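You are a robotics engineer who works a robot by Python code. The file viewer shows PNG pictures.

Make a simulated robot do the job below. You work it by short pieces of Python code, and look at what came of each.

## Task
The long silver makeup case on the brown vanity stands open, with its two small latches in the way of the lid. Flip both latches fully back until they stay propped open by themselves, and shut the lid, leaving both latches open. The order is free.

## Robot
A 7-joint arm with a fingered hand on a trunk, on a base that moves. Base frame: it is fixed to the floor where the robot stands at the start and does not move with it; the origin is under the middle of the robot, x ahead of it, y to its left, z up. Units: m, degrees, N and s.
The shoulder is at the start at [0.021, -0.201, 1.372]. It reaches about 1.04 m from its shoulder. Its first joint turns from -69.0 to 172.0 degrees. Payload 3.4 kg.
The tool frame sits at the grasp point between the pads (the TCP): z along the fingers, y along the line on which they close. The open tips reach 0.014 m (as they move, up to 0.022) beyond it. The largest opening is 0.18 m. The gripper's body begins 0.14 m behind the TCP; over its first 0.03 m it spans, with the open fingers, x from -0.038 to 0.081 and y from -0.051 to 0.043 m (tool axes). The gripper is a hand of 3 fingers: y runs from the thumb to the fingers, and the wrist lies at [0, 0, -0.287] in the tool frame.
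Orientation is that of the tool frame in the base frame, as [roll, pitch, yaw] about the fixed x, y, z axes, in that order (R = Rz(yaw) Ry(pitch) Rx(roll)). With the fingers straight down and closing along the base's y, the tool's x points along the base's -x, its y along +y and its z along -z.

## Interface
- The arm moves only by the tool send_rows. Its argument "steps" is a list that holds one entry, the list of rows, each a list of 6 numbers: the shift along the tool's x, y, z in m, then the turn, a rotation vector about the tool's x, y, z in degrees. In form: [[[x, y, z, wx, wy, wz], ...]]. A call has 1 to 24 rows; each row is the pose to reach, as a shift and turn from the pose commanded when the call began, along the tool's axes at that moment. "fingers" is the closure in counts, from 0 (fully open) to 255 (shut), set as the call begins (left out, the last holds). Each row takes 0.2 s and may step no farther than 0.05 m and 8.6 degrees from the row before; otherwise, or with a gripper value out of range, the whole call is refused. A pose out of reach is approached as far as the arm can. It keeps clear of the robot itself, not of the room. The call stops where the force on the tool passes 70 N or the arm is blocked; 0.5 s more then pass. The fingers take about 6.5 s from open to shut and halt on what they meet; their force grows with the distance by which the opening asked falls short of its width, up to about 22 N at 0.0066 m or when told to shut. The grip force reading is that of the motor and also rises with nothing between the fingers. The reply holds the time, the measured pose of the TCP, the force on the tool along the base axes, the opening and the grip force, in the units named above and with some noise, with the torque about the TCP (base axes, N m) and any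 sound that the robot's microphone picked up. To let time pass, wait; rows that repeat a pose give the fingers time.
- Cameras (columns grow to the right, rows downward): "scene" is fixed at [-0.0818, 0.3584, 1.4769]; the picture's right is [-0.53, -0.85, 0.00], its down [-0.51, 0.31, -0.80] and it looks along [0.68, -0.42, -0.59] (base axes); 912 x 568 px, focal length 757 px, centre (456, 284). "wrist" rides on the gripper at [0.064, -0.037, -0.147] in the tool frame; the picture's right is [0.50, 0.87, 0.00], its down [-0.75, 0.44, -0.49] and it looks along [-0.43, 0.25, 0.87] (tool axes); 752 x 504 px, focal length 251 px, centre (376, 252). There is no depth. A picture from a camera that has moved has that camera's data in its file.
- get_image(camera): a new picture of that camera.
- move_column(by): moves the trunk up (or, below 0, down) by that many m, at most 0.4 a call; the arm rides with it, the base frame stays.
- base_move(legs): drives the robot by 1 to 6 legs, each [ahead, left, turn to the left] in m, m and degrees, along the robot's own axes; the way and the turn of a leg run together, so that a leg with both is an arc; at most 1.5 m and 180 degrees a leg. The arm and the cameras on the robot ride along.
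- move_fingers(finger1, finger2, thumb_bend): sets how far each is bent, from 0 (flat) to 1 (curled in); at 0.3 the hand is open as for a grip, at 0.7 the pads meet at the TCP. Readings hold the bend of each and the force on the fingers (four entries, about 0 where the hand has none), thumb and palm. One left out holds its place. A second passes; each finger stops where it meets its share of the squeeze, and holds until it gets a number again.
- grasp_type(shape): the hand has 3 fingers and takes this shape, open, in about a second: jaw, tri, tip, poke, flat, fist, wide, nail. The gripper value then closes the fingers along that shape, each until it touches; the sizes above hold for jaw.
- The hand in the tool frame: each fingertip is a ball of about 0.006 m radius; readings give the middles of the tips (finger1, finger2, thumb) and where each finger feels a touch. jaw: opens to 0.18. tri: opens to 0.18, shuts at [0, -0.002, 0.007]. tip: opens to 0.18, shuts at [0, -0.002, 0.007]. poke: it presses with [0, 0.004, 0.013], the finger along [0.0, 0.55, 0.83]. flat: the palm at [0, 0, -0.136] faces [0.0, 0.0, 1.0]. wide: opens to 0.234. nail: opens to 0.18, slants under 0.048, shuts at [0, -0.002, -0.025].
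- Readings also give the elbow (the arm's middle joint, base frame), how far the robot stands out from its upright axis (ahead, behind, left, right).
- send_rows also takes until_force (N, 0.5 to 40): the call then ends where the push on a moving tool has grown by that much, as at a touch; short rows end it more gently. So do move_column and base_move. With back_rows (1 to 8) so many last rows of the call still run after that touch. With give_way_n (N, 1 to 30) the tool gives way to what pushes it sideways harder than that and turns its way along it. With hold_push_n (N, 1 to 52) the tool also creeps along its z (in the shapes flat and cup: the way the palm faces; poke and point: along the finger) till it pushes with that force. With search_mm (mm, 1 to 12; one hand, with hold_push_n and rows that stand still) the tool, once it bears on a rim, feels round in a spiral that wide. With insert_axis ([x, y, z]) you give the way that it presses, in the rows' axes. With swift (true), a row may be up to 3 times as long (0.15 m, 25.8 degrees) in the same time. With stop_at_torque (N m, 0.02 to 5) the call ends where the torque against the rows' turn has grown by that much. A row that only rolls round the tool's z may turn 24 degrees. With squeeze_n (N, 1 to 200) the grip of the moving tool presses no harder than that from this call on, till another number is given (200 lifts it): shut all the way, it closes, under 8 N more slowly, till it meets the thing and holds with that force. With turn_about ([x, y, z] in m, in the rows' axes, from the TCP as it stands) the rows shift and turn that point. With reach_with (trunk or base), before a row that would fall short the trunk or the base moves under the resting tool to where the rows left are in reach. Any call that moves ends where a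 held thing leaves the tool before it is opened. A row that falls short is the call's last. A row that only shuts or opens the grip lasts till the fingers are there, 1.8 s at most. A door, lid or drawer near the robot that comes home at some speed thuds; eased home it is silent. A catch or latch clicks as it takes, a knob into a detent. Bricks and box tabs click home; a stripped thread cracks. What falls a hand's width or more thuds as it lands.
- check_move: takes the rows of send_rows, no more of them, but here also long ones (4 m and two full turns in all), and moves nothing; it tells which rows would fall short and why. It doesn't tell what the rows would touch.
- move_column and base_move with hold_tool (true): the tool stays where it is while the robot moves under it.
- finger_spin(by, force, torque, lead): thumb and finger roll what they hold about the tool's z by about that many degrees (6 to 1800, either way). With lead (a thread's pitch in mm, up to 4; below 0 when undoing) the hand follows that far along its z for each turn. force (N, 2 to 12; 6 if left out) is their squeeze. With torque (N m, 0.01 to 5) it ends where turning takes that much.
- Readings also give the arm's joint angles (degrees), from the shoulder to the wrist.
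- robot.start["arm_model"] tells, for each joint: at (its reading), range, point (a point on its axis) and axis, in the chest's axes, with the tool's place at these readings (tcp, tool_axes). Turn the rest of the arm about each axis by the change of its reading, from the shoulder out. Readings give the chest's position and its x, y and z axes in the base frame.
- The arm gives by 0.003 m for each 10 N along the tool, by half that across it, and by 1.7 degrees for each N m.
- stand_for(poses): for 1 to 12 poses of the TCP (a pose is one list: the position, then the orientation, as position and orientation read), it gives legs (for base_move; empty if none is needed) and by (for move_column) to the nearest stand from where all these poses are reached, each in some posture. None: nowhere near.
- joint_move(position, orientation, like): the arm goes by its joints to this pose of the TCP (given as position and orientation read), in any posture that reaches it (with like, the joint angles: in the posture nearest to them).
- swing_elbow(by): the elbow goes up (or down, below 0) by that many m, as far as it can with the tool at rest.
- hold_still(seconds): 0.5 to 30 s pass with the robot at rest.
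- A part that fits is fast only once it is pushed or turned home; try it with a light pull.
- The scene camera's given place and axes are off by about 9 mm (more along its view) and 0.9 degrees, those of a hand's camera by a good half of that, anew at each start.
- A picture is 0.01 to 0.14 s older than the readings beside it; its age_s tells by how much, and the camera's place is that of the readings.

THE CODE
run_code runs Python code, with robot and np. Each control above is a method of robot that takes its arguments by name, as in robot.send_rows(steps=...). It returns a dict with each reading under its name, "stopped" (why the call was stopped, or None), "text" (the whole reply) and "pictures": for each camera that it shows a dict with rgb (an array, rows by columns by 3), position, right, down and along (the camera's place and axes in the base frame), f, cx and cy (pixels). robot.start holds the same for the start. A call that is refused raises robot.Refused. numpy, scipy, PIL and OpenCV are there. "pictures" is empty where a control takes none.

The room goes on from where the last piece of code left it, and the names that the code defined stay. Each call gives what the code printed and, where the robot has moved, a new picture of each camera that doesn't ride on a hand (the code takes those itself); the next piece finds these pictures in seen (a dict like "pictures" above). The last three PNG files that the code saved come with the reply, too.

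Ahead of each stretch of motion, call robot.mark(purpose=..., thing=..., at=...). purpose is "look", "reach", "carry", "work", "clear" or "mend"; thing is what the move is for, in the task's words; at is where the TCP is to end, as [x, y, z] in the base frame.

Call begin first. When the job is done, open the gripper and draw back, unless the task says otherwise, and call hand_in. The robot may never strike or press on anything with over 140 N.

Request:
begin()

```text
The code runs in /workdir/runs/start0.
time: 0.0
position: [0.5105, -0.4242, 1.0698]
orientation: [-180.0, -0.1, 179.9]
force: [0.0, -1.2, 0.2]
torque: [-0.03, 0.01, 0.01]
grip_width: 0.1798
grasp_force: 0.0
shape: jaw
bend: [0.3, 0.3, 0.3]
finger forces: [0.0, 0.0, 0.0, 0.0, 0.1, 0.0]
fingertips: [[0.0827, 0.0478, 0.0073], [-0.0835, 0.0483, 0.0074], [-0.0002, -0.0961, 0.0069]]
joint angles: [59.4, 69.3, -54.5, 110.3, 82.1, -99.7, -52.9]
elbow: [0.1677, -0.5521, 1.3055]
trunk travel left (down, up): [-0.478, 0.064]
robot x, y, heading: [-0.0037, -0.001, 0.0]
stands out: [0.603, 0.275, 0.254, 0.64]
chest position: [0.0034, -0.0073, 1.372]
chest axes: [[1.0, 0.0, -0.0045], [0.0, 1.0, 0.0057], [0.0045, -0.0057, 1.0]]
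at 0 s; pictures: scene
```

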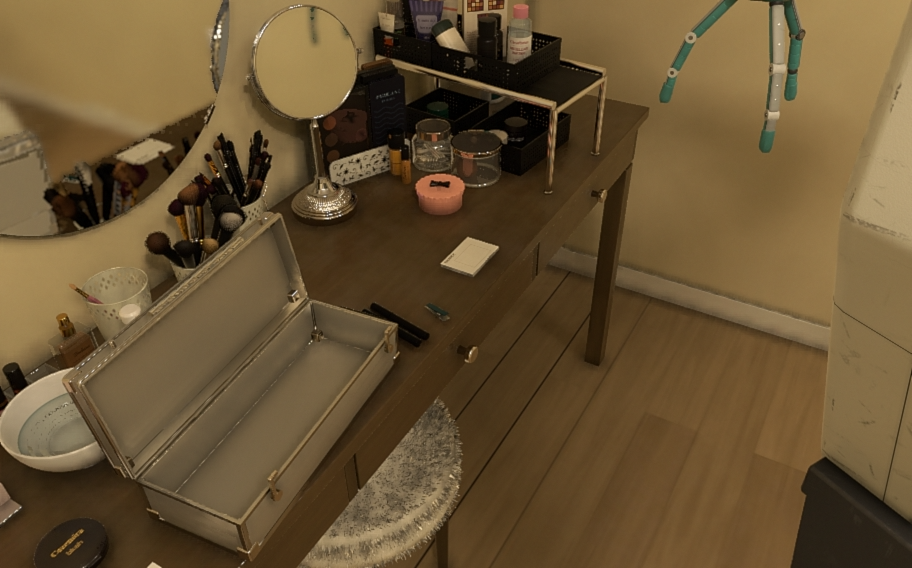

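```python
from PIL import Image
import json
print(robot.start.keys())
print(robot.start['arm_model'])
s=robot.get_image(camera='scene'); w=robot.get_image(camera='wrist')
print(s['text']);print(w['text'])
S=s['pictures']['scene'];W=w['pictures']['wrist']
for P in (S,W):
    print({k:v for k,v in P.items() if k!='rgb'})
Image.fromarray(S['rgb']).resize((1824,1136),Image.LANCZOS).save('s.png')
Image.fromarray(W['rgb']).resize((1504,1008),Image.LANCZOS).save('w.png')
Image.fromarray(S['rgb']).crop((40,190,440,568)).resize((1600,1512),Image.LANCZOS).save('c.png')
```

```text
dict_keys(['stopped', 'text', 'time', 'position', 'orientation', 'force', 'torque', 'grip_width', 'grasp_force', 'shape', 'bend', 'finger forces', 'fingertips', 'joint angles', 'elbow', 'trunk travel left (down, up)', 'robot x, y, heading', 'stands out', 'chest position', 'chest axes', 'pictures', 'arm_model'])
{'at': [59.44, 69.26, -54.53, 110.35, 82.08, -99.68, -52.92], 'range': [[-66.0, 170.0], [-23.0, 147.0], [-147.0, 147.0], [2.0, 144.0], [-164.0, 164.0], [-115.0, 115.0], [-172.0, 172.0]], 'point': [[0.0169, -0.1182, 0.0013], [0.0169, -0.1932, 0.0017], [0.0521, -0.3012, -0.0184], [0.1649, -0.5441, -0.0617], [0.274, -0.5013, -0.0467], [0.5036, -0.4101, -0.0058], [0.504, -0.4107, -0.0608]], 'axis': [[0.0, -1.0, 0.0057], [-0.5066, -0.0049, -0.8622], [0.3053, -0.9362, -0.1741], [-0.0553, -0.1999, 0.9783], [0.7852, 0.5966, 0.1663], [0.6033, -0.7974, 0.012], [0.0057, -0.0107, -0.9999]], 'slides': [False, False, False, False, False, False, False], 'tcp': [0.5053, -0.4132, -0.293], 'tool_axes': [[-1.0, -0.0005, -0.0057], [-0.0004, 0.9999, -0.0107], [0.0057, -0.0107, -0.9999]]}
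taken
taken
{'position': array([-0.0818,  0.3584,  1.4769]), 'right': array([-0.5253, -0.8509,  0.    ]), 'down': array([-0.5061,  0.3125, -0.8038]), 'along': array([ 0.684 , -0.4223, -0.5948]), 'f': 756.8, 'cx': 456.0, 'cy': 284.0, 'age_s': 0.034}
{'position': array([ 0.4449, -0.4626,  1.2178]), 'right': array([-5.003e-01,  8.659e-01, -2.000e-04]), 'down': array([0.753 , 0.4352, 0.4936]), 'along': array([ 0.4274,  0.2468, -0.8697]), 'f': 250.7, 'cx': 376.0, 'cy': 252.0, 'age_s': 0.024}
at 0 s; pictures: s.png, w.png, c.png
```

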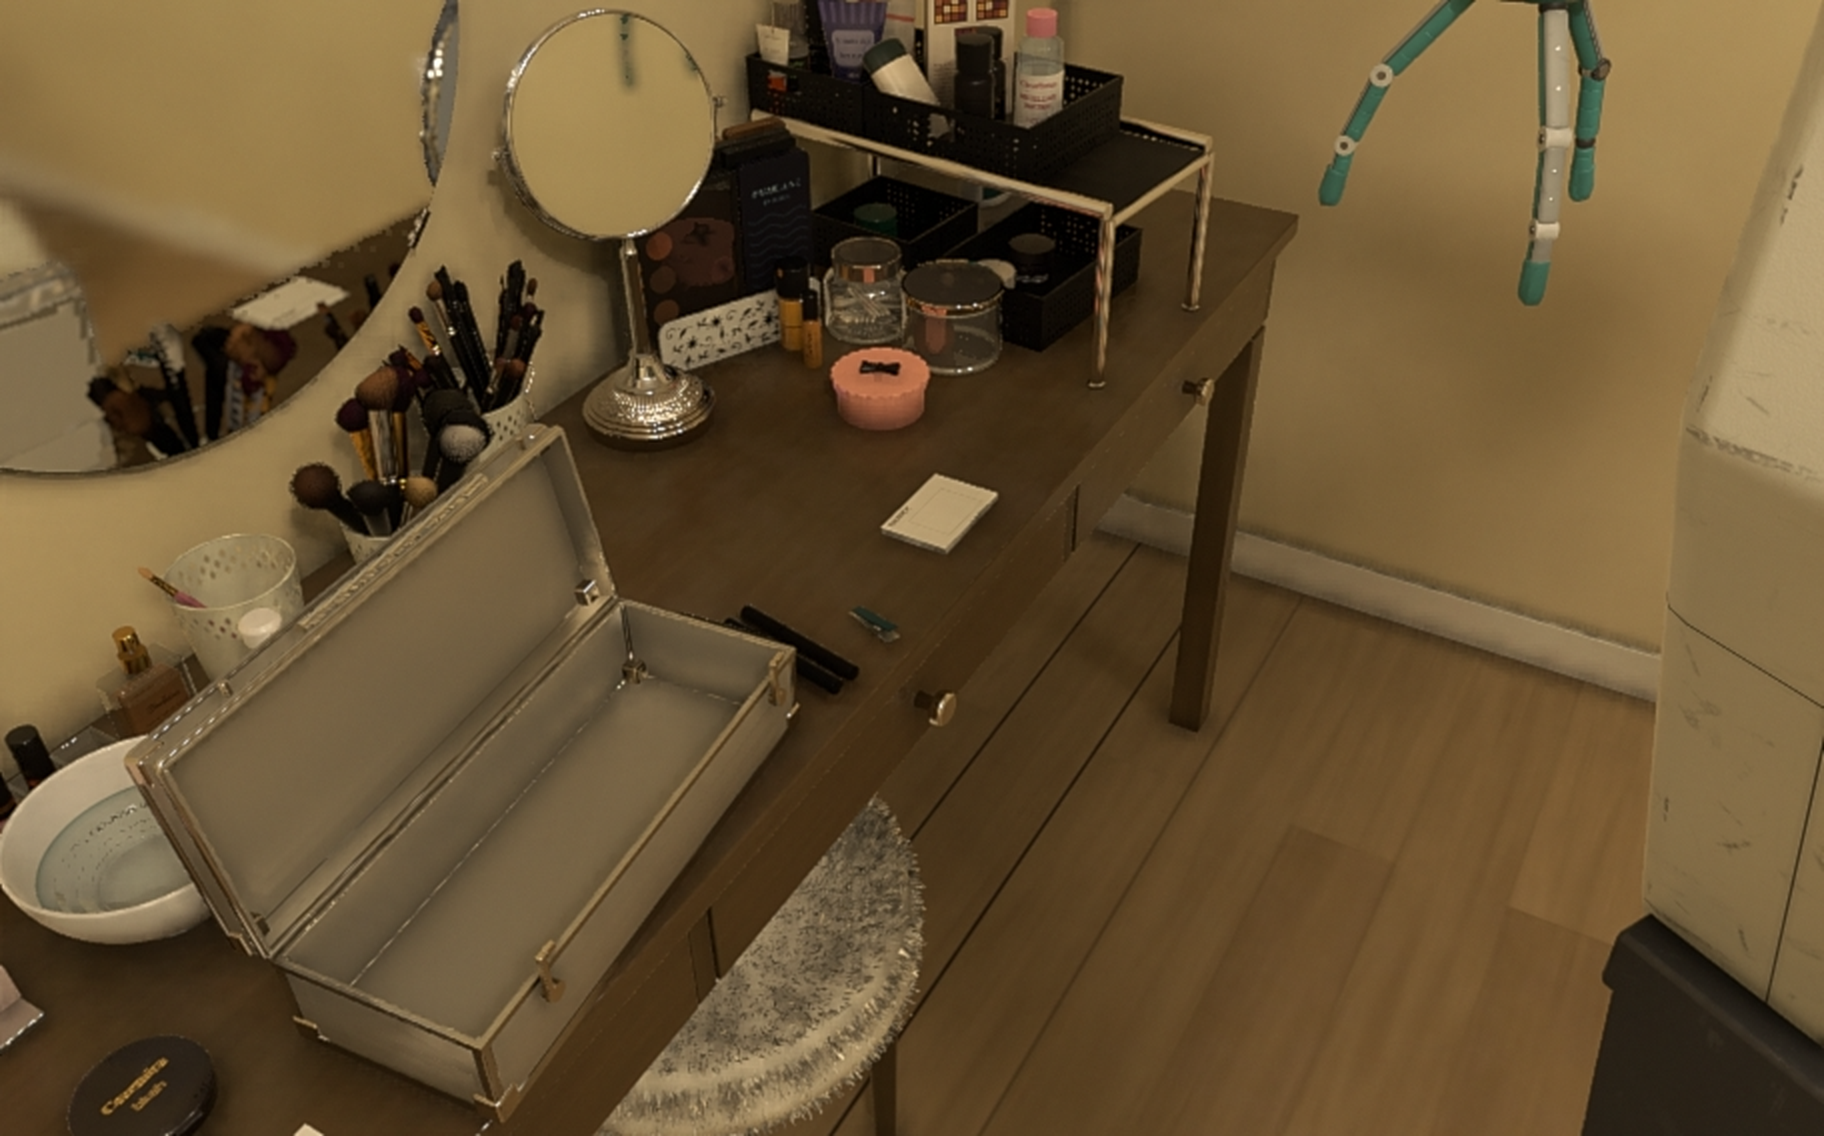

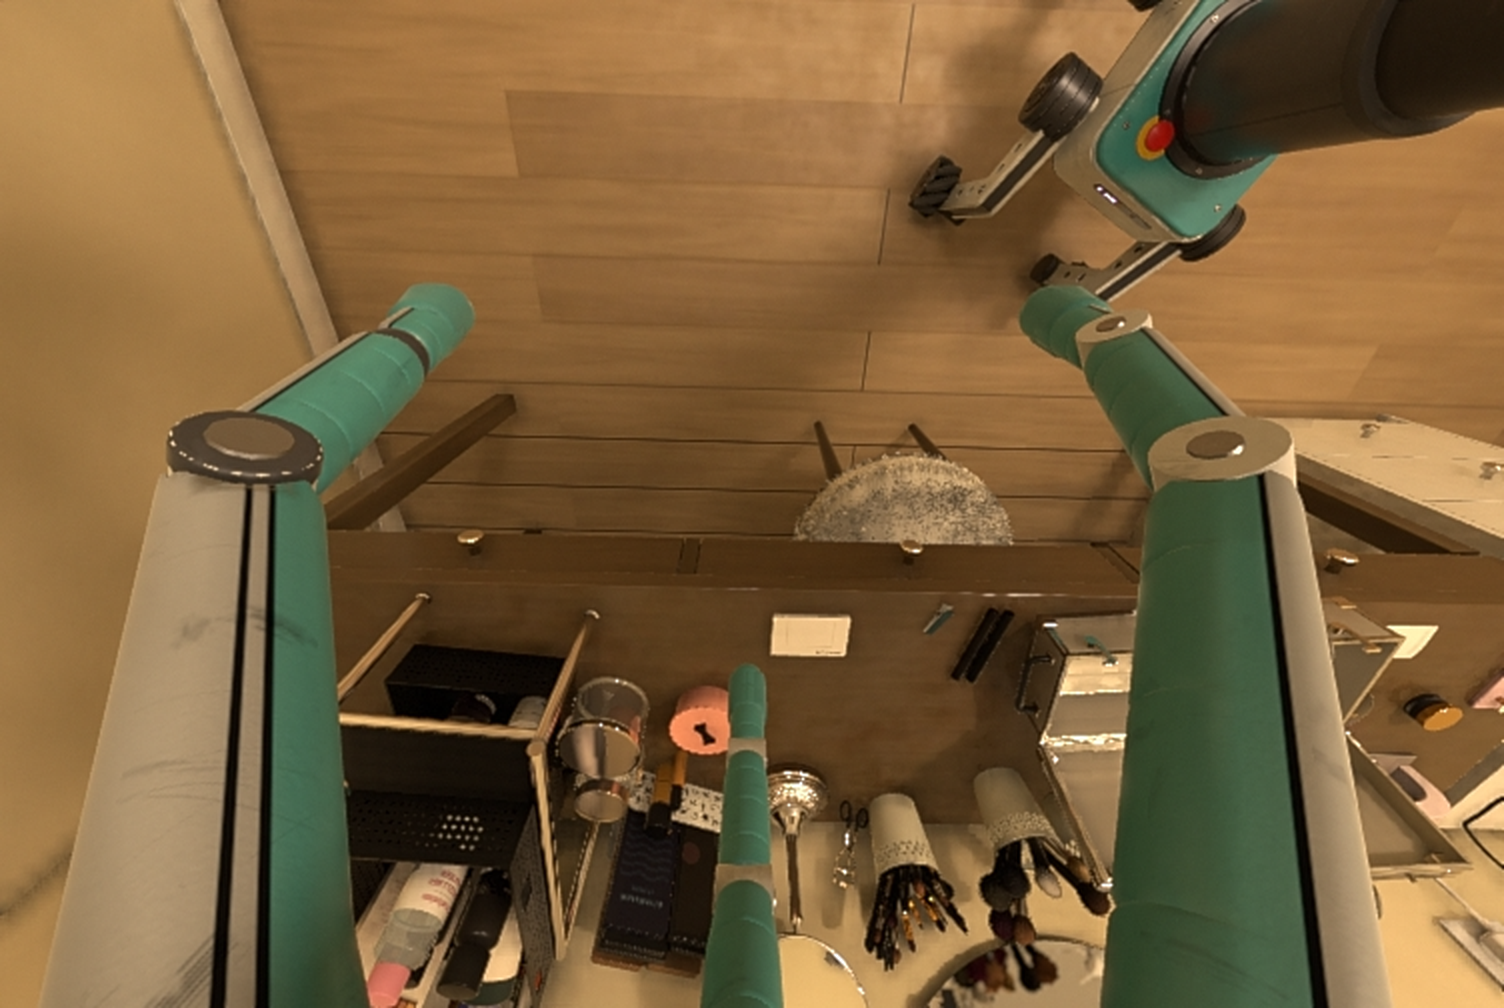

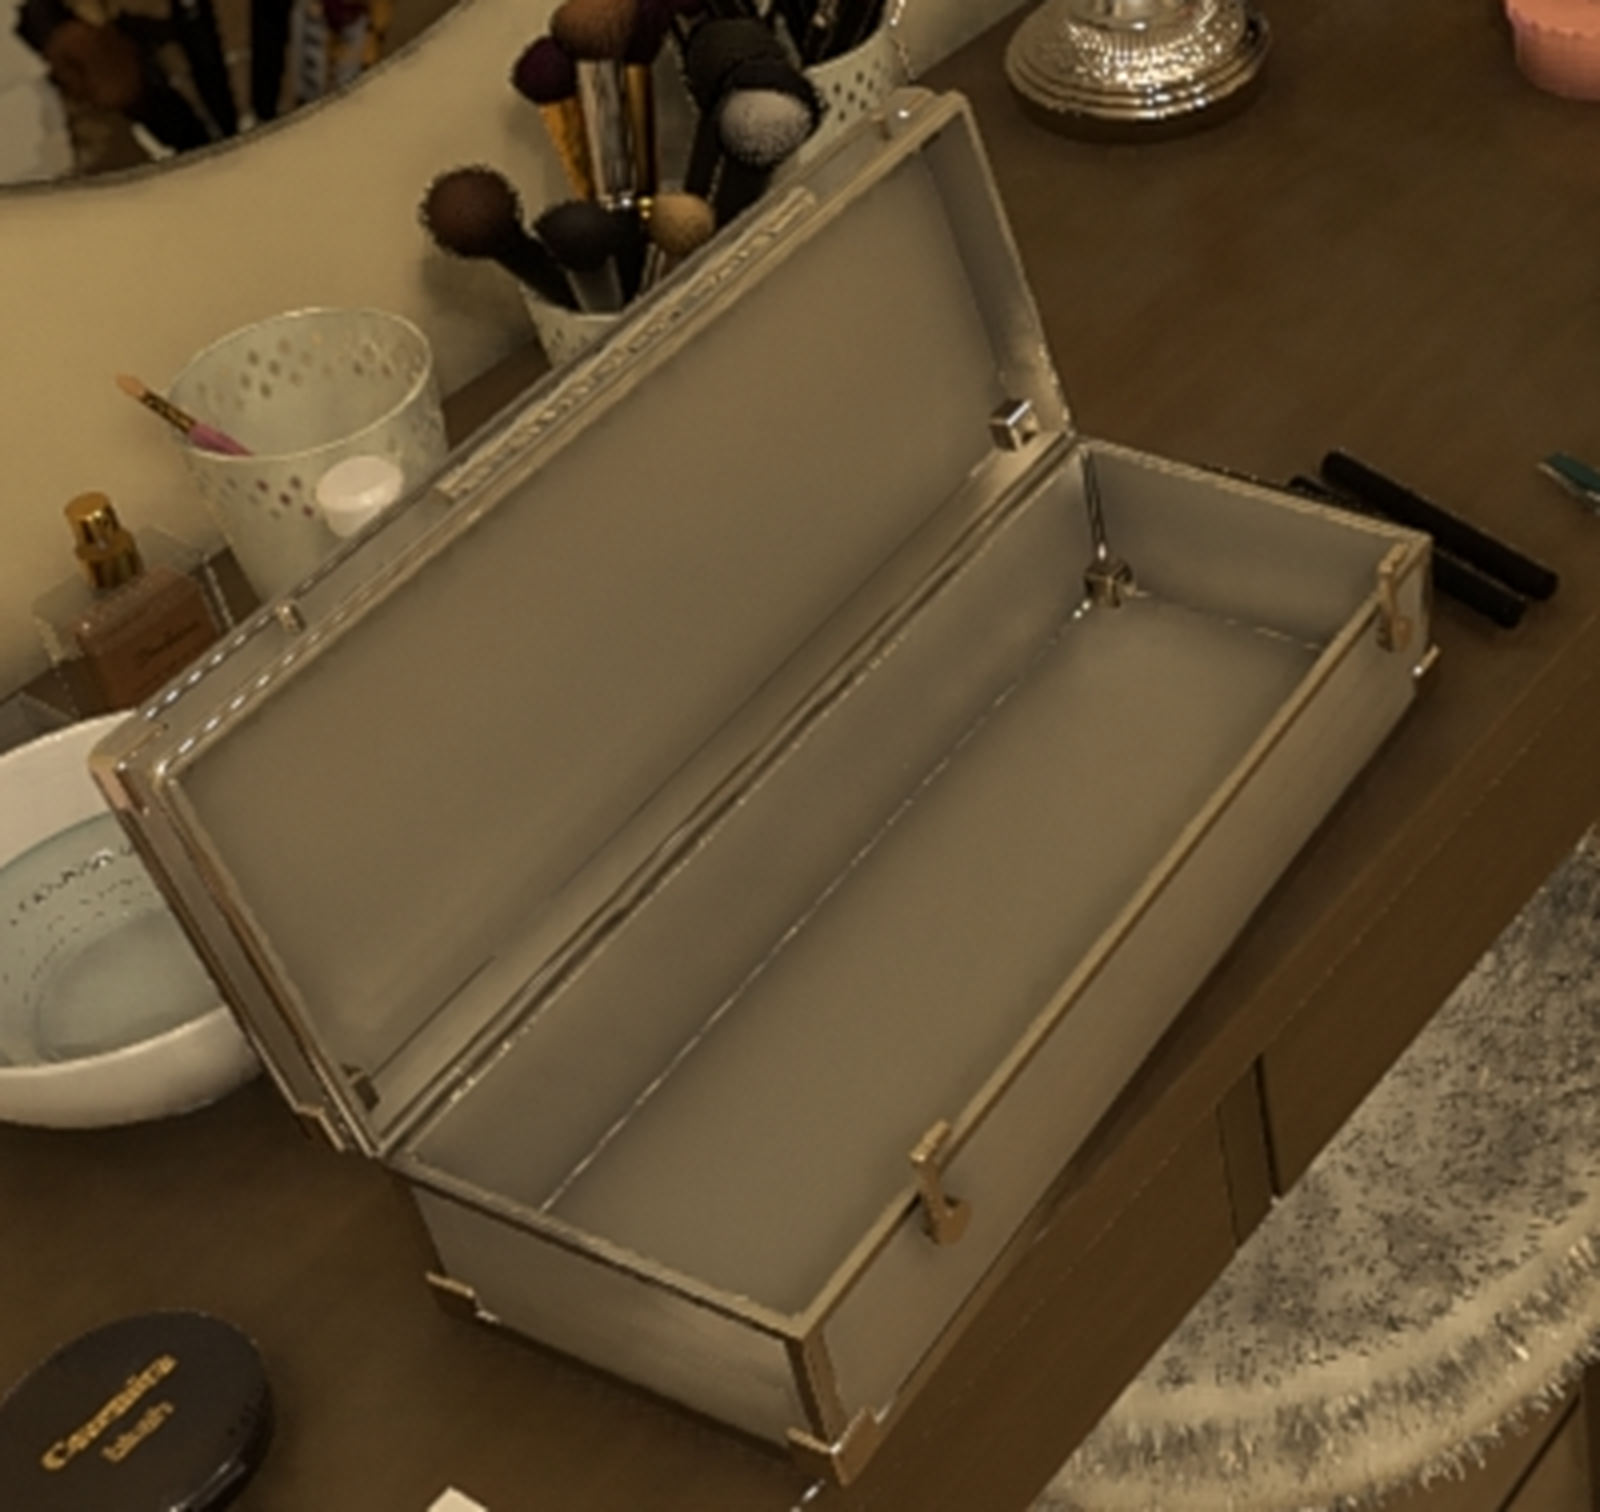

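```python
def grab(cam,n=6):
    ps=[robot.get_image(camera=cam)['pictures'][cam] for _ in range(n)]
    P=dict(ps[-1]); P['rgb']=np.mean([p['rgb'].astype(float) for p in ps],0)
    return P
def crop(P,box,sc,name,gain=1.0):
    im=Image.fromarray(np.clip(P['rgb']*gain,0,255).astype(np.uint8)).crop(box)
    im=im.resize((int(im.width*sc),int(im.height*sc)),Image.BICUBIC); 
    if name: im.save(name)
    return im
S0=grab('scene',10);W0=grab('wrist',10)
a=crop(S0,(250,455,300,515),16,None,1.6);b=crop(S0,(365,315,415,375),16,None,1.6)
im=Image.new('RGB',(1600,960));im.paste(a,(0,0));im.paste(b,(800,0));im.save('a.png')
crop(W0,(490,280,752,460),6,'b.png',1.2)
a=crop(W0,(510,295,580,355),12,None,1.1);b=crop(W0,(650,280,720,340),12,None,1.3)
im=Image.new('RGB',(1680,720));im.paste(a,(0,0));im.paste(b,(840,0));im.save('c.png')
```

```text
at 0 s; pictures: a.png, b.png, c.png
```

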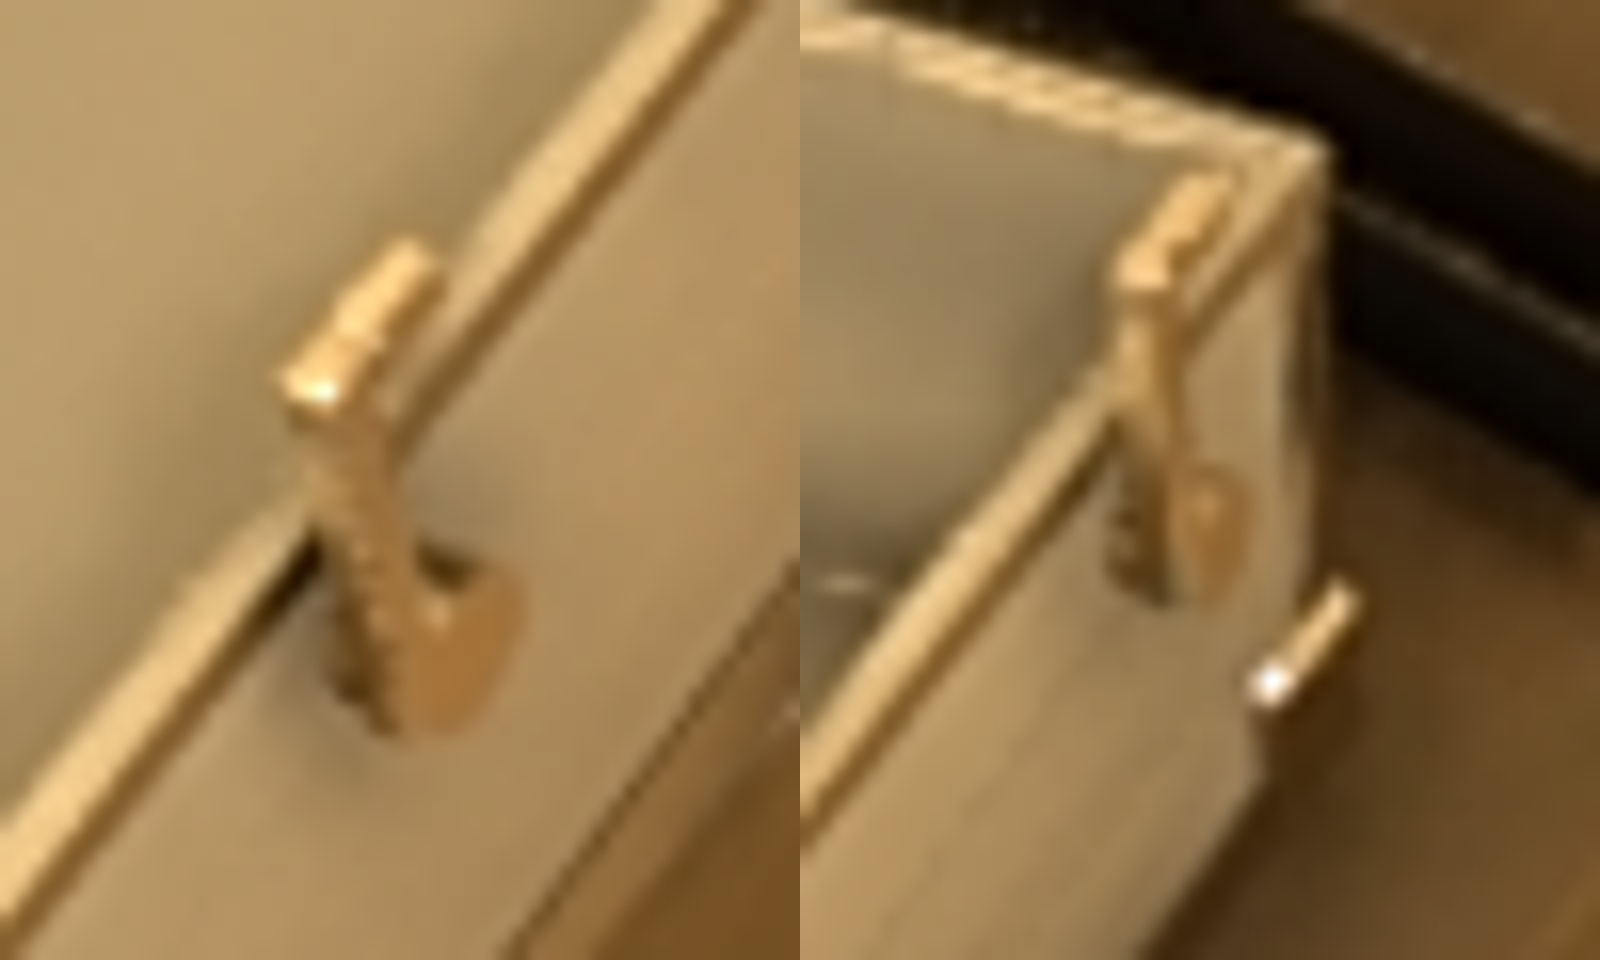

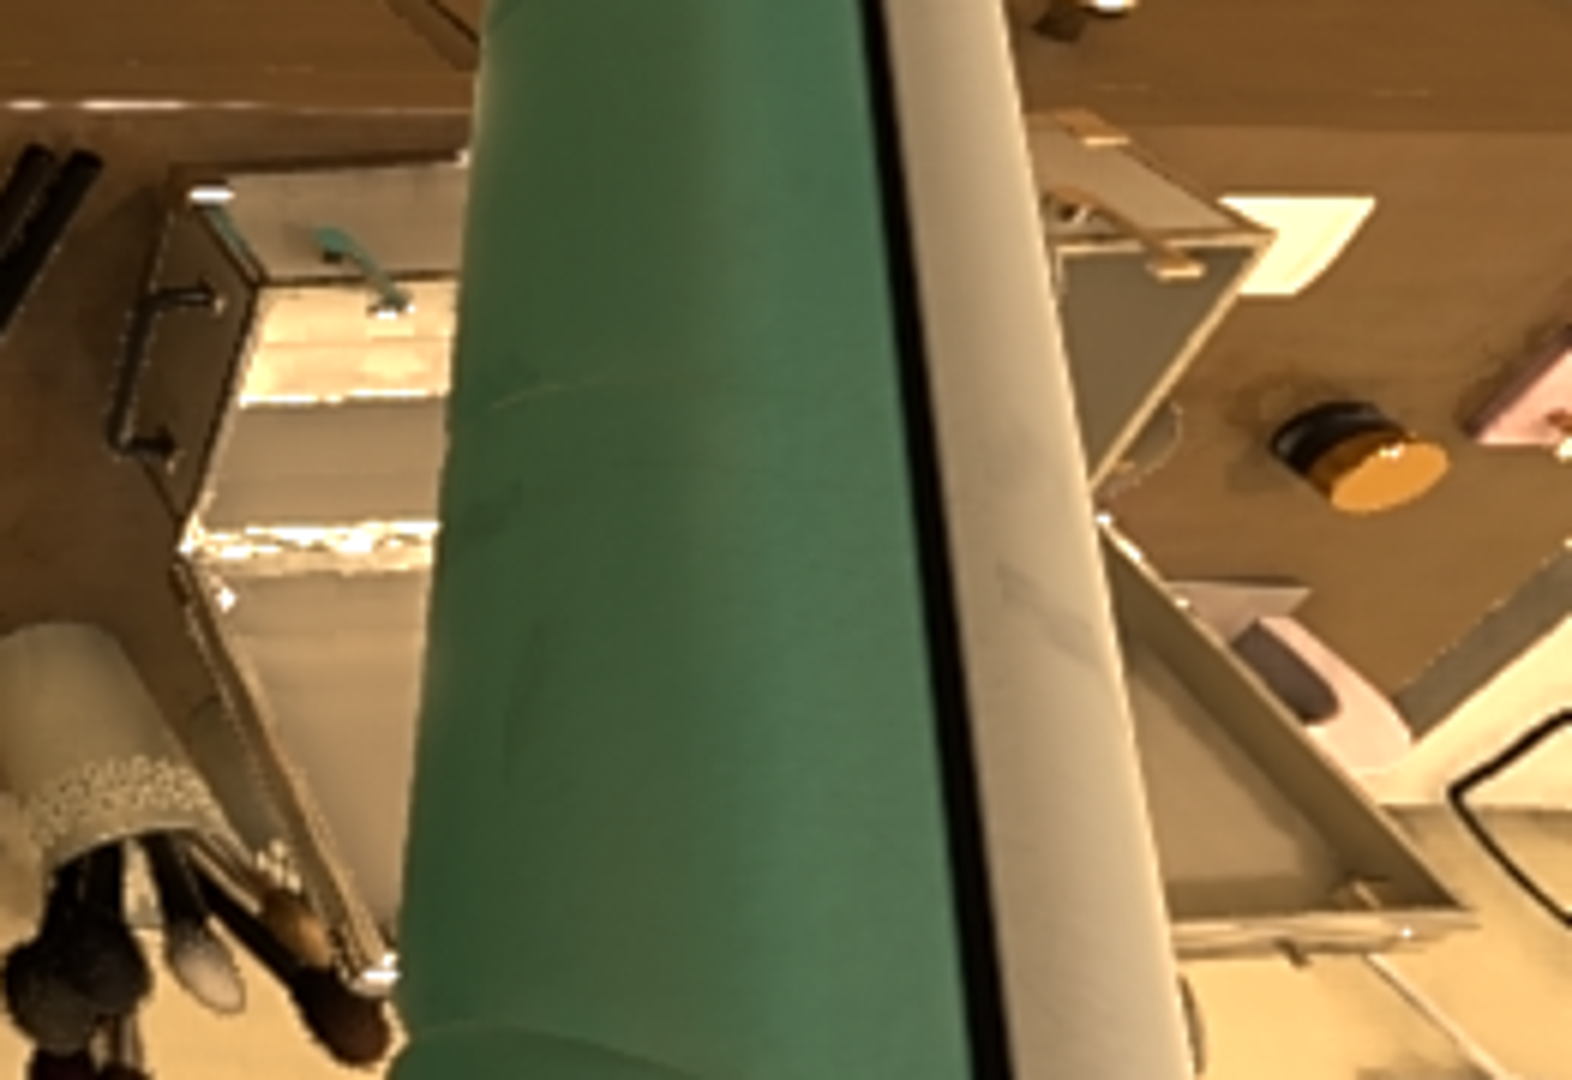

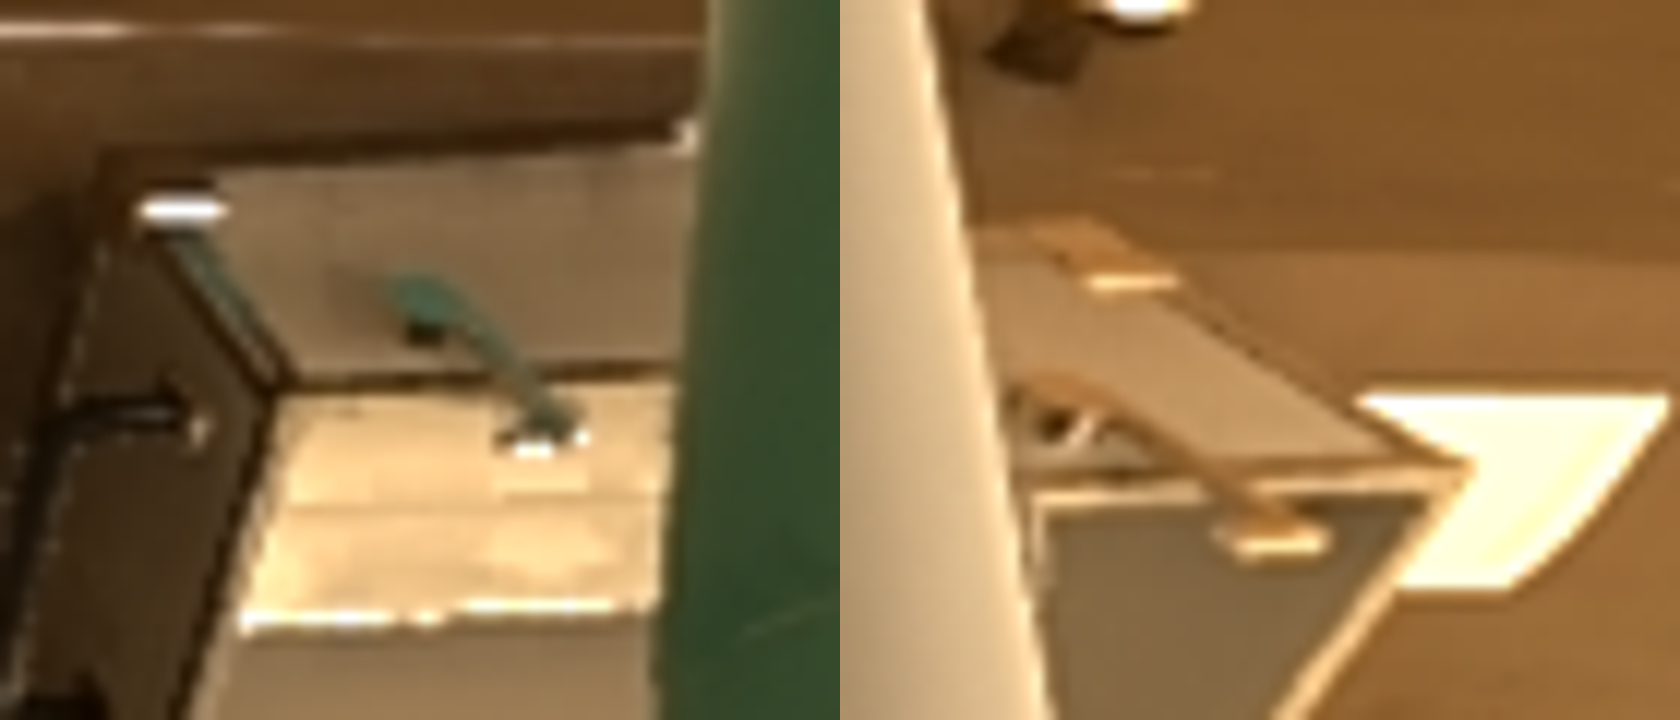

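```python
np.set_printoptions(precision=4,suppress=True)
from scipy.spatial.transform import Rotation as Rot
def ray(P,u,v):
    d=P['along']+P['right']*(u-P['cx'])/P['f']+P['down']*(v-P['cy'])/P['f']
    return np.array(P['position']),d/np.linalg.norm(d)
def proj(P,X):
    d=np.array(X)-P['position']; z=d@P['along']
    return np.stack([P['cx']+P['f']*(d@P['right'])/z,P['cy']+P['f']*(d@P['down'])/z],-1)
def tri(obs):
    A=np.zeros((3,3));b=np.zeros(3)
    for P,uv in obs:
        o,d=ray(P,*uv);M=np.eye(3)-np.outer(d,d);A+=M;b+=M@o
    X=np.linalg.solve(A,b)
    return X,[np.round(proj(P,X)-uv,1) for P,uv in obs]
def onz(P,u,v,z):
    o,d=ray(P,u,v);return o+d*(z-o[2])/d[2]
pts={'FR':((397.8,324.4),(532.5,327.5)),'FL':((241.3,524.5),(702.9,318.75)),'LL':((272.5,475),(686.7,325.4)),'LR':((388.4,329.4),(555,332)),
'BL':((136.3,479.5),(673,365.8)),'BR':((308.75,298.75),(520.8,371.3)),'lidL':((81.3,383.8),(735.3,432.5)),
'pivL':((278.7,496),(668.5,312.5)),'pivR':((390.6,348.6),(545,320)),
'knob1':((471.5,354),(455.7,273.5)),'knob2':((603,195.5),(235,268.5)),
'card1':((473.5,276),(425,307.5)),'card2':((499,246.5),(386.5,307)),'card3':((468.5,237),(385,327.5)),'card4':((440.5,264),(424,328)),'bow':((440,184),(353,367))}
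for k,(a,b) in pts.items():
    print(k,*tri([(S0,a),(W0,b)]))
# fingertips in scene
R0=Rot.from_euler('xyz',robot.start['orientation'],degrees=True).as_matrix();p0=np.array(robot.start['position'])
for t in robot.start['fingertips']:
    X=p0+R0@t;print(X,proj(S0,X),proj(W0,X))
crop(S0,(640,0,840,170),6,'a.png',1.3)
```

```text
FR [0.6215 0.0173 0.8381] [array([-1.4, -2.1]), array([ 0.1, -1.6])]
FL [0.4289 0.2982 0.8379] [array([-2.9, -3.6]), array([ 0. , -2.3])]
LL [0.4555 0.2525 0.8563] [array([-2.6, -3.2]), array([-0. , -2.2])]
LR [0.5988 0.0422 0.8568] [array([-1.6, -2.2]), array([ 0. , -1.8])]
BL [0.5401 0.3743 0.8441] [array([-4.1, -6.2]), array([-0.4, -3.6])]
BR [0.7336 0.0968 0.8415] [array([-1.6, -3. ]), array([ 0. , -2.1])]
lidL [0.561  0.3884 0.9703] [array([-2.7, -4.9]), array([-1. , -3.3])]
pivL [0.4551 0.251  0.8214] [array([-2.5, -3. ]), array([ 0.1, -2. ])]
pivR [0.5988 0.0412 0.8238] [array([-1.7, -2.3]), array([ 0.1, -1.8])]
knob1 [ 0.6482 -0.117   0.7026] [array([-1.8, -1.9]), array([ 0.2, -1.6])]
knob2 [ 0.8947 -0.5894  0.7174] [array([-0.8, -1.1]), array([ 0.2, -1.1])]
card1 [ 0.7262 -0.1706  0.7813] [array([-1.2, -1.6]), array([ 0.2, -1.4])]
card2 [ 0.7678 -0.2484  0.7849] [array([-0.6, -0.9]), array([ 0.1, -0.8])]
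card3 [ 0.82   -0.2205  0.7867] [array([-1.2, -2.1]), array([ 0.3, -1.8])]
card4 [ 0.7754 -0.1395  0.7871] [array([-1.2, -1.9]), array([ 0.2, -1.6])]
bow [ 0.9423 -0.2392  0.8235] [array([-0.6, -1.5]), array([ 0.3, -1.2])]
[ 0.4279 -0.3763  1.0626] [754.778  154.7993] [516.2115 164.775 ]
[ 0.5941 -0.376   1.0623] [656.4389 107.0463] [376.3959 335.2843]
[ 0.5105 -0.5203  1.0629] [779.1134 105.18  ] [236.3021 163.9596]
at 0 s; pictures: a.png
```

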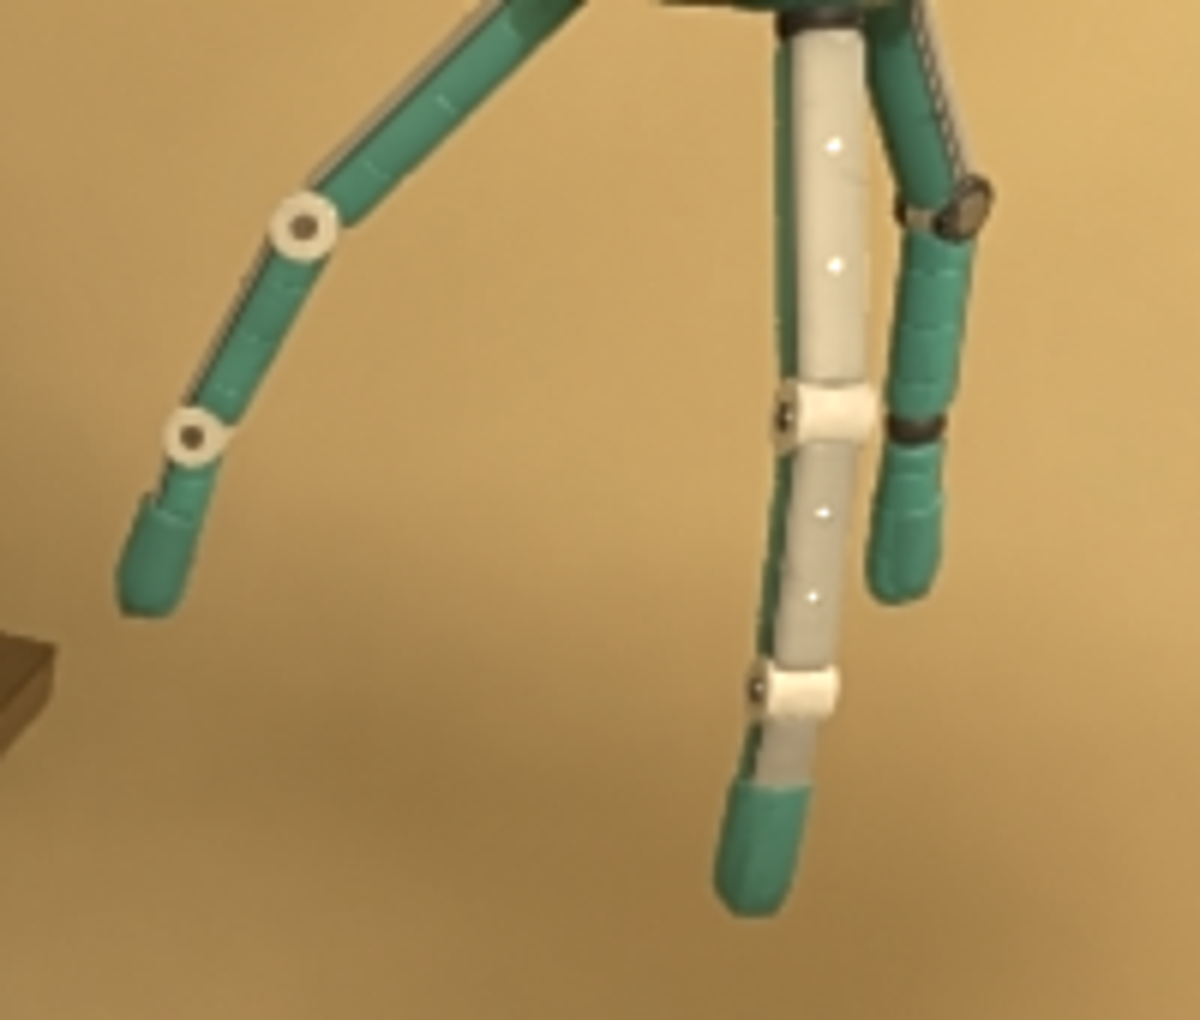

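```python
from scipy.spatial.transform import Slerp
from scipy.optimize import least_squares
Z=np.array([0,0,1.])
az=np.radians(34.5); n=np.array([np.cos(az),np.sin(az),0]); u=np.array([np.sin(az),-np.cos(az),0])
def pose(r): return np.array(r['position'],float),Rot.from_euler('xyz',r['orientation'],degrees=True).as_matrix()
st={'p':p0.copy(),'R':R0.copy(),'r':robot.start}
def Rtilt(t,yaw=0):
    t=np.radians(t); z=-np.cos(t)*Z+np.sin(t)*n; y=np.sin(t)*Z+np.cos(t)*n
    return Rot.from_euler('z',yaw,degrees=True).as_matrix()@np.stack([np.cross(y,z),y,z],1)
def rows_for(poses):
    return [[*map(float,st['R'].T@(p-st['p'])),*map(float,Rot.from_matrix(st['R'].T@R).as_rotvec(degrees=True))] for p,R in poses]
def brief(r):
    print({k:r.get(k) for k in ['stopped','time','position','orientation','force','torque','grip_width','finger forces','fingertips','joint angles','elbow']})
    for l in r['text'].split('\n'):
        if any(w in l.lower() for w in ['sound','touch','click','thud','short','stopp']): print('  >>',l)
def send(poses,**kw):
    r=robot.send_rows(steps=[rows_for(poses)],**kw); st['r']=r
    pm,Rm=pose(r)
    if r['stopped'] or np.linalg.norm(pm-poses[-1][0])>0.004: st['p'],st['R']=pm,Rm
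    else: st['p'],st['R']=np.array(poses[-1][0]),poses[-1][1]
    brief(r); return r
def line(p1,R1,p_=None,R_=None,dp=0.035,da=7,nmin=1,ease=True):
    p_=st['p'] if p_ is None else p_; R_=st['R'] if R_ is None else R_
    ang=np.degrees(Rot.from_matrix(R_.T@R1).magnitude())
    k=max(np.linalg.norm(p1-p_)/dp,ang/da); N=max(nmin,int(np.ceil(k*(1.25 if ease else 1))))
    s=np.arange(1,N+1)/N
    if ease: s=0.5*s+0.5*(3*s**2-2*s**3)
    sl=Slerp([0,1],Rot.from_matrix([R_,R1]))
    return [(p_+(p1-p_)*x,sl(min(x,1)).as_matrix()) for x in s]
LR=np.array([0.5988,0.0422,0.8568]);LL=np.array([0.4555,0.2525,0.8563])
for t in (30,45,55):
    R1=Rtilt(t)
    ps=[(LR+0.05*u-0.08*n+0.09*Z,R1),(LR+0.02*u,R1),(LR-0.03*u-0.05*Z,R1),(LL+0.02*u,R1),(LL-0.03*u-0.05*Z,R1)]
    print(t,robot.check_move(steps=[rows_for(ps)])['text'])
crop(S0,(55,200,295,410),7,'a.png',1.6)
```

```text
30 every row is in reach
fingertips at the last pose, as now bent (base frame): [[0.426, 0.371, 0.826], [0.52, 0.234, 0.826], [0.37, 0.232, 0.754]]
45 every row is in reach
fingertips at the last pose, as now bent (base frame): [[0.421, 0.367, 0.837], [0.515, 0.231, 0.837], [0.384, 0.241, 0.735]]
55 every row is in reach
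fingertips at the last pose, as now bent (base frame): [[0.416, 0.364, 0.843], [0.51, 0.228, 0.843], [0.395, 0.249, 0.725]]
at 0 s; pictures: scene, a.png
```

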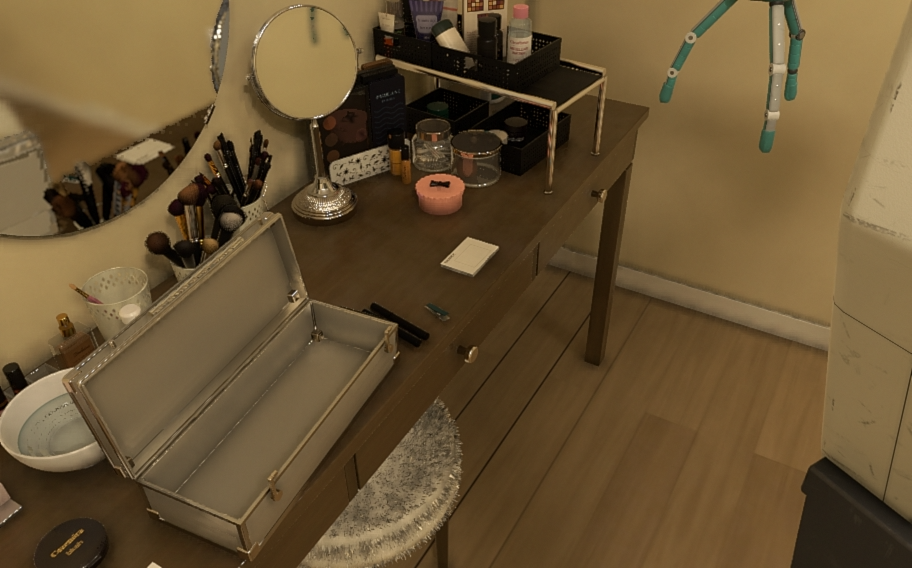

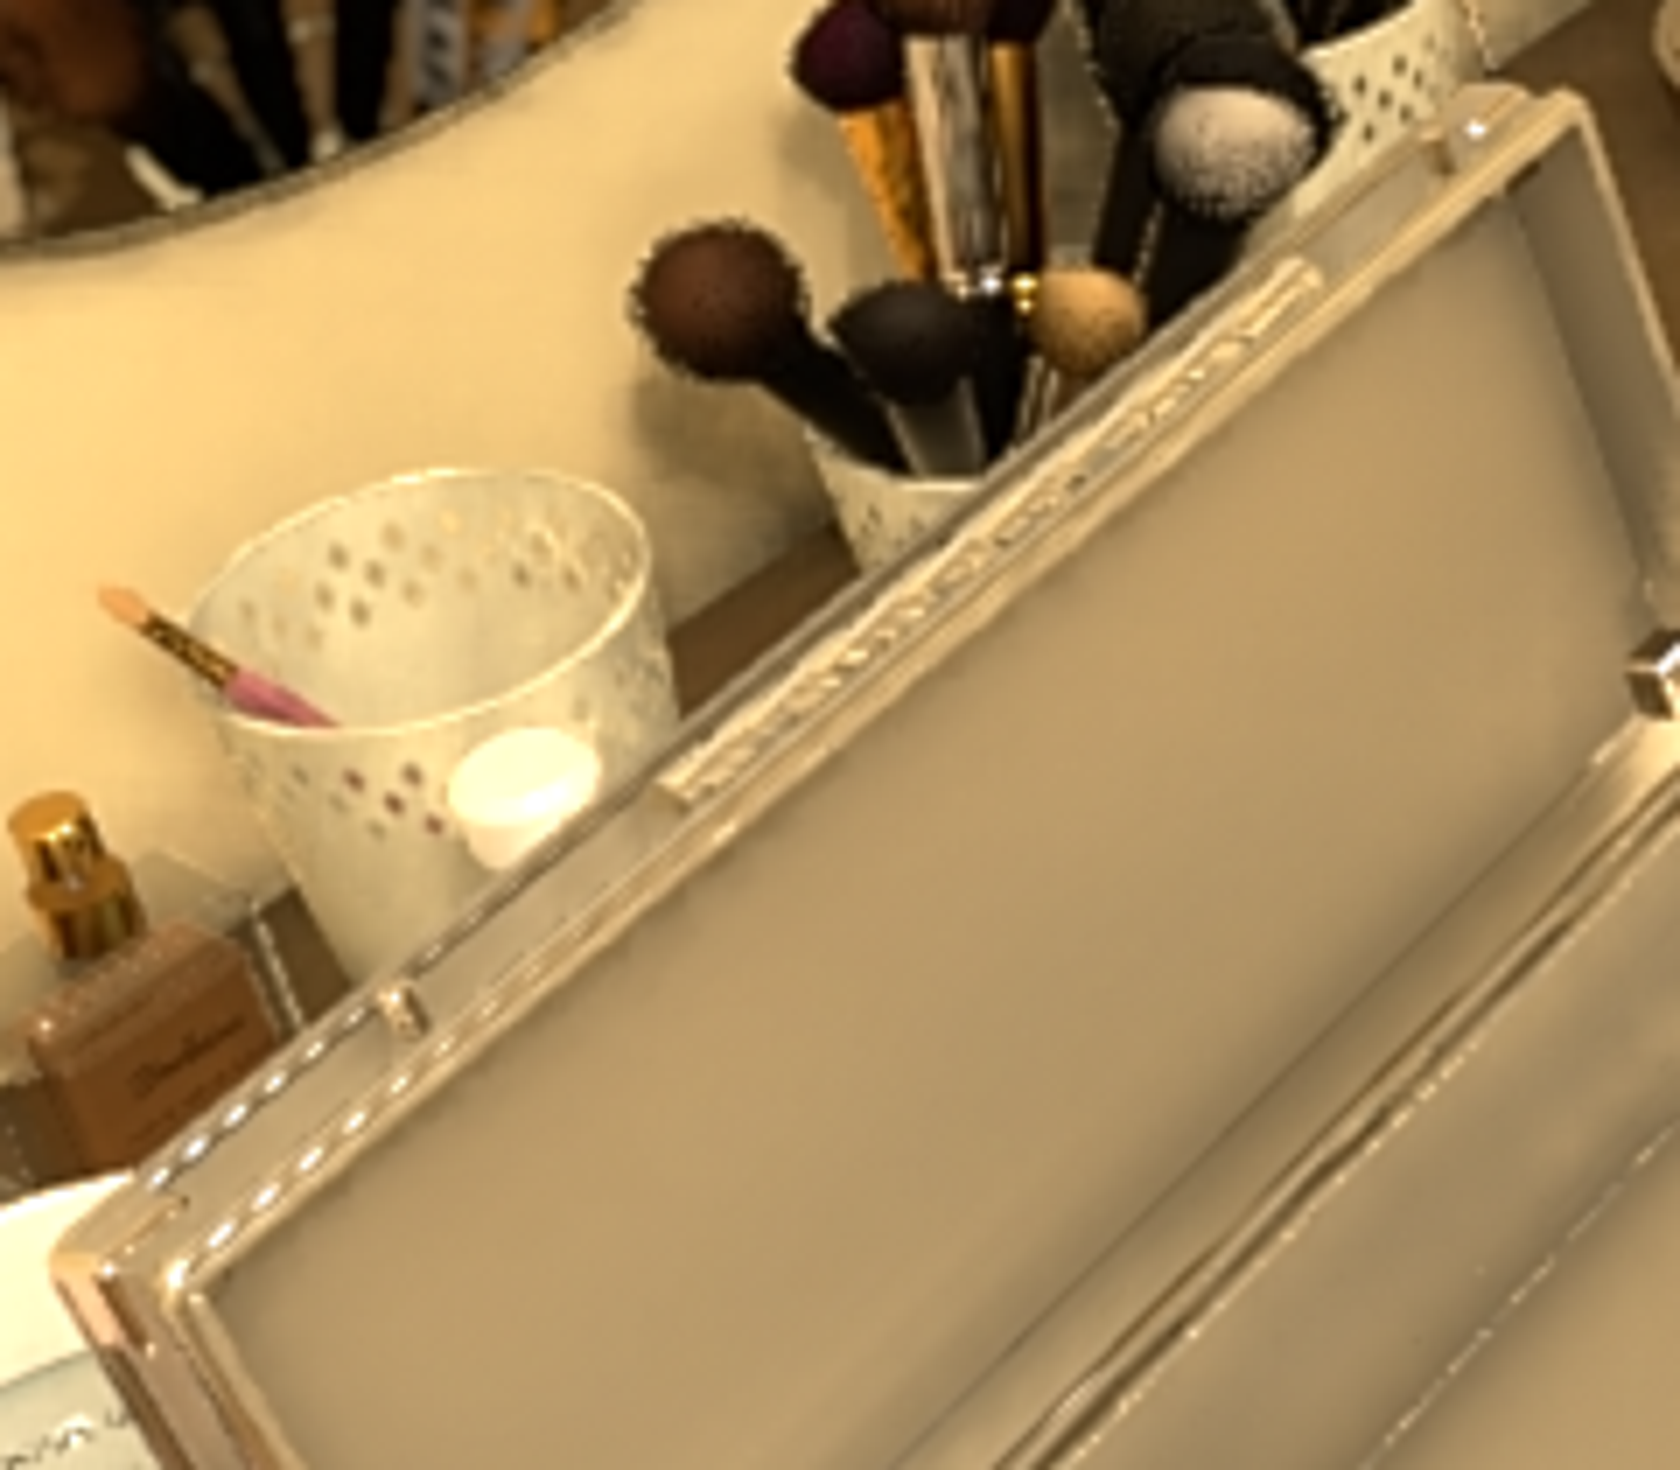

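```python
R1=Rtilt(35)
pA=LR+0.03*u-0.09*n+0.07*Z
robot.mark(purpose='reach',thing='right latch of the makeup case',at=[float(x) for x in LR+0.02*u])
r=robot.grasp_type(shape='poke');brief(r)
S1=grab('scene',4);W1=grab('wrist',4);r1=r
ps=line(pA,R1,dp=0.04,da=7);print(len(ps))
r2=send(ps)
S2=grab('scene',6);W2=grab('wrist',6)
crop(W2,(0,0,752,504),2,'w.png');crop(S1,(600,0,912,250),4,'a.png',1.2)
```

```text
{'stopped': None, 'time': 1.6, 'position': [0.5109, -0.4242, 1.0699], 'orientation': [179.9, -0.1, 179.9], 'force': [-0.6, -0.1, 0.1], 'torque': [0.03, -0.01, -0.02], 'grip_width': 0.0001, 'finger forces': [0.0, 0.0, 0.1, 0.0, 0.0, 0.0], 'fingertips': [[0.013, 0.0069, -0.0407], [-0.0118, 0.0071, -0.0408], [0.0, 0.0031, 0.0079]], 'joint angles': [59.5, 69.2, -54.5, 110.2, 82.1, -99.7, -53.0], 'elbow': [0.1686, -0.5506, 1.3097]}
14
{'stopped': None, 'time': 5.7, 'position': [0.5394, -0.0344, 0.9281], 'orientation': [145.0, 0.0, 124.5], 'force': [0.2, 0.2, -0.2], 'torque': [-0.01, 0.02, 0.01], 'grip_width': 0.0001, 'finger forces': [0.0, 0.0, 0.0, 0.0, 0.0, 0.0], 'fingertips': [[0.0141, 0.008, -0.0461], [-0.0144, 0.0067, -0.0456], [0.0001, -0.0001, 0.0072]], 'joint angles': [30.9, 38.8, -62.3, 123.1, 25.2, -70.9, 36.1], 'elbow': [0.1955, -0.4211, 1.1058]}
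at 6 s; pictures: scene, w.png, a.png
```

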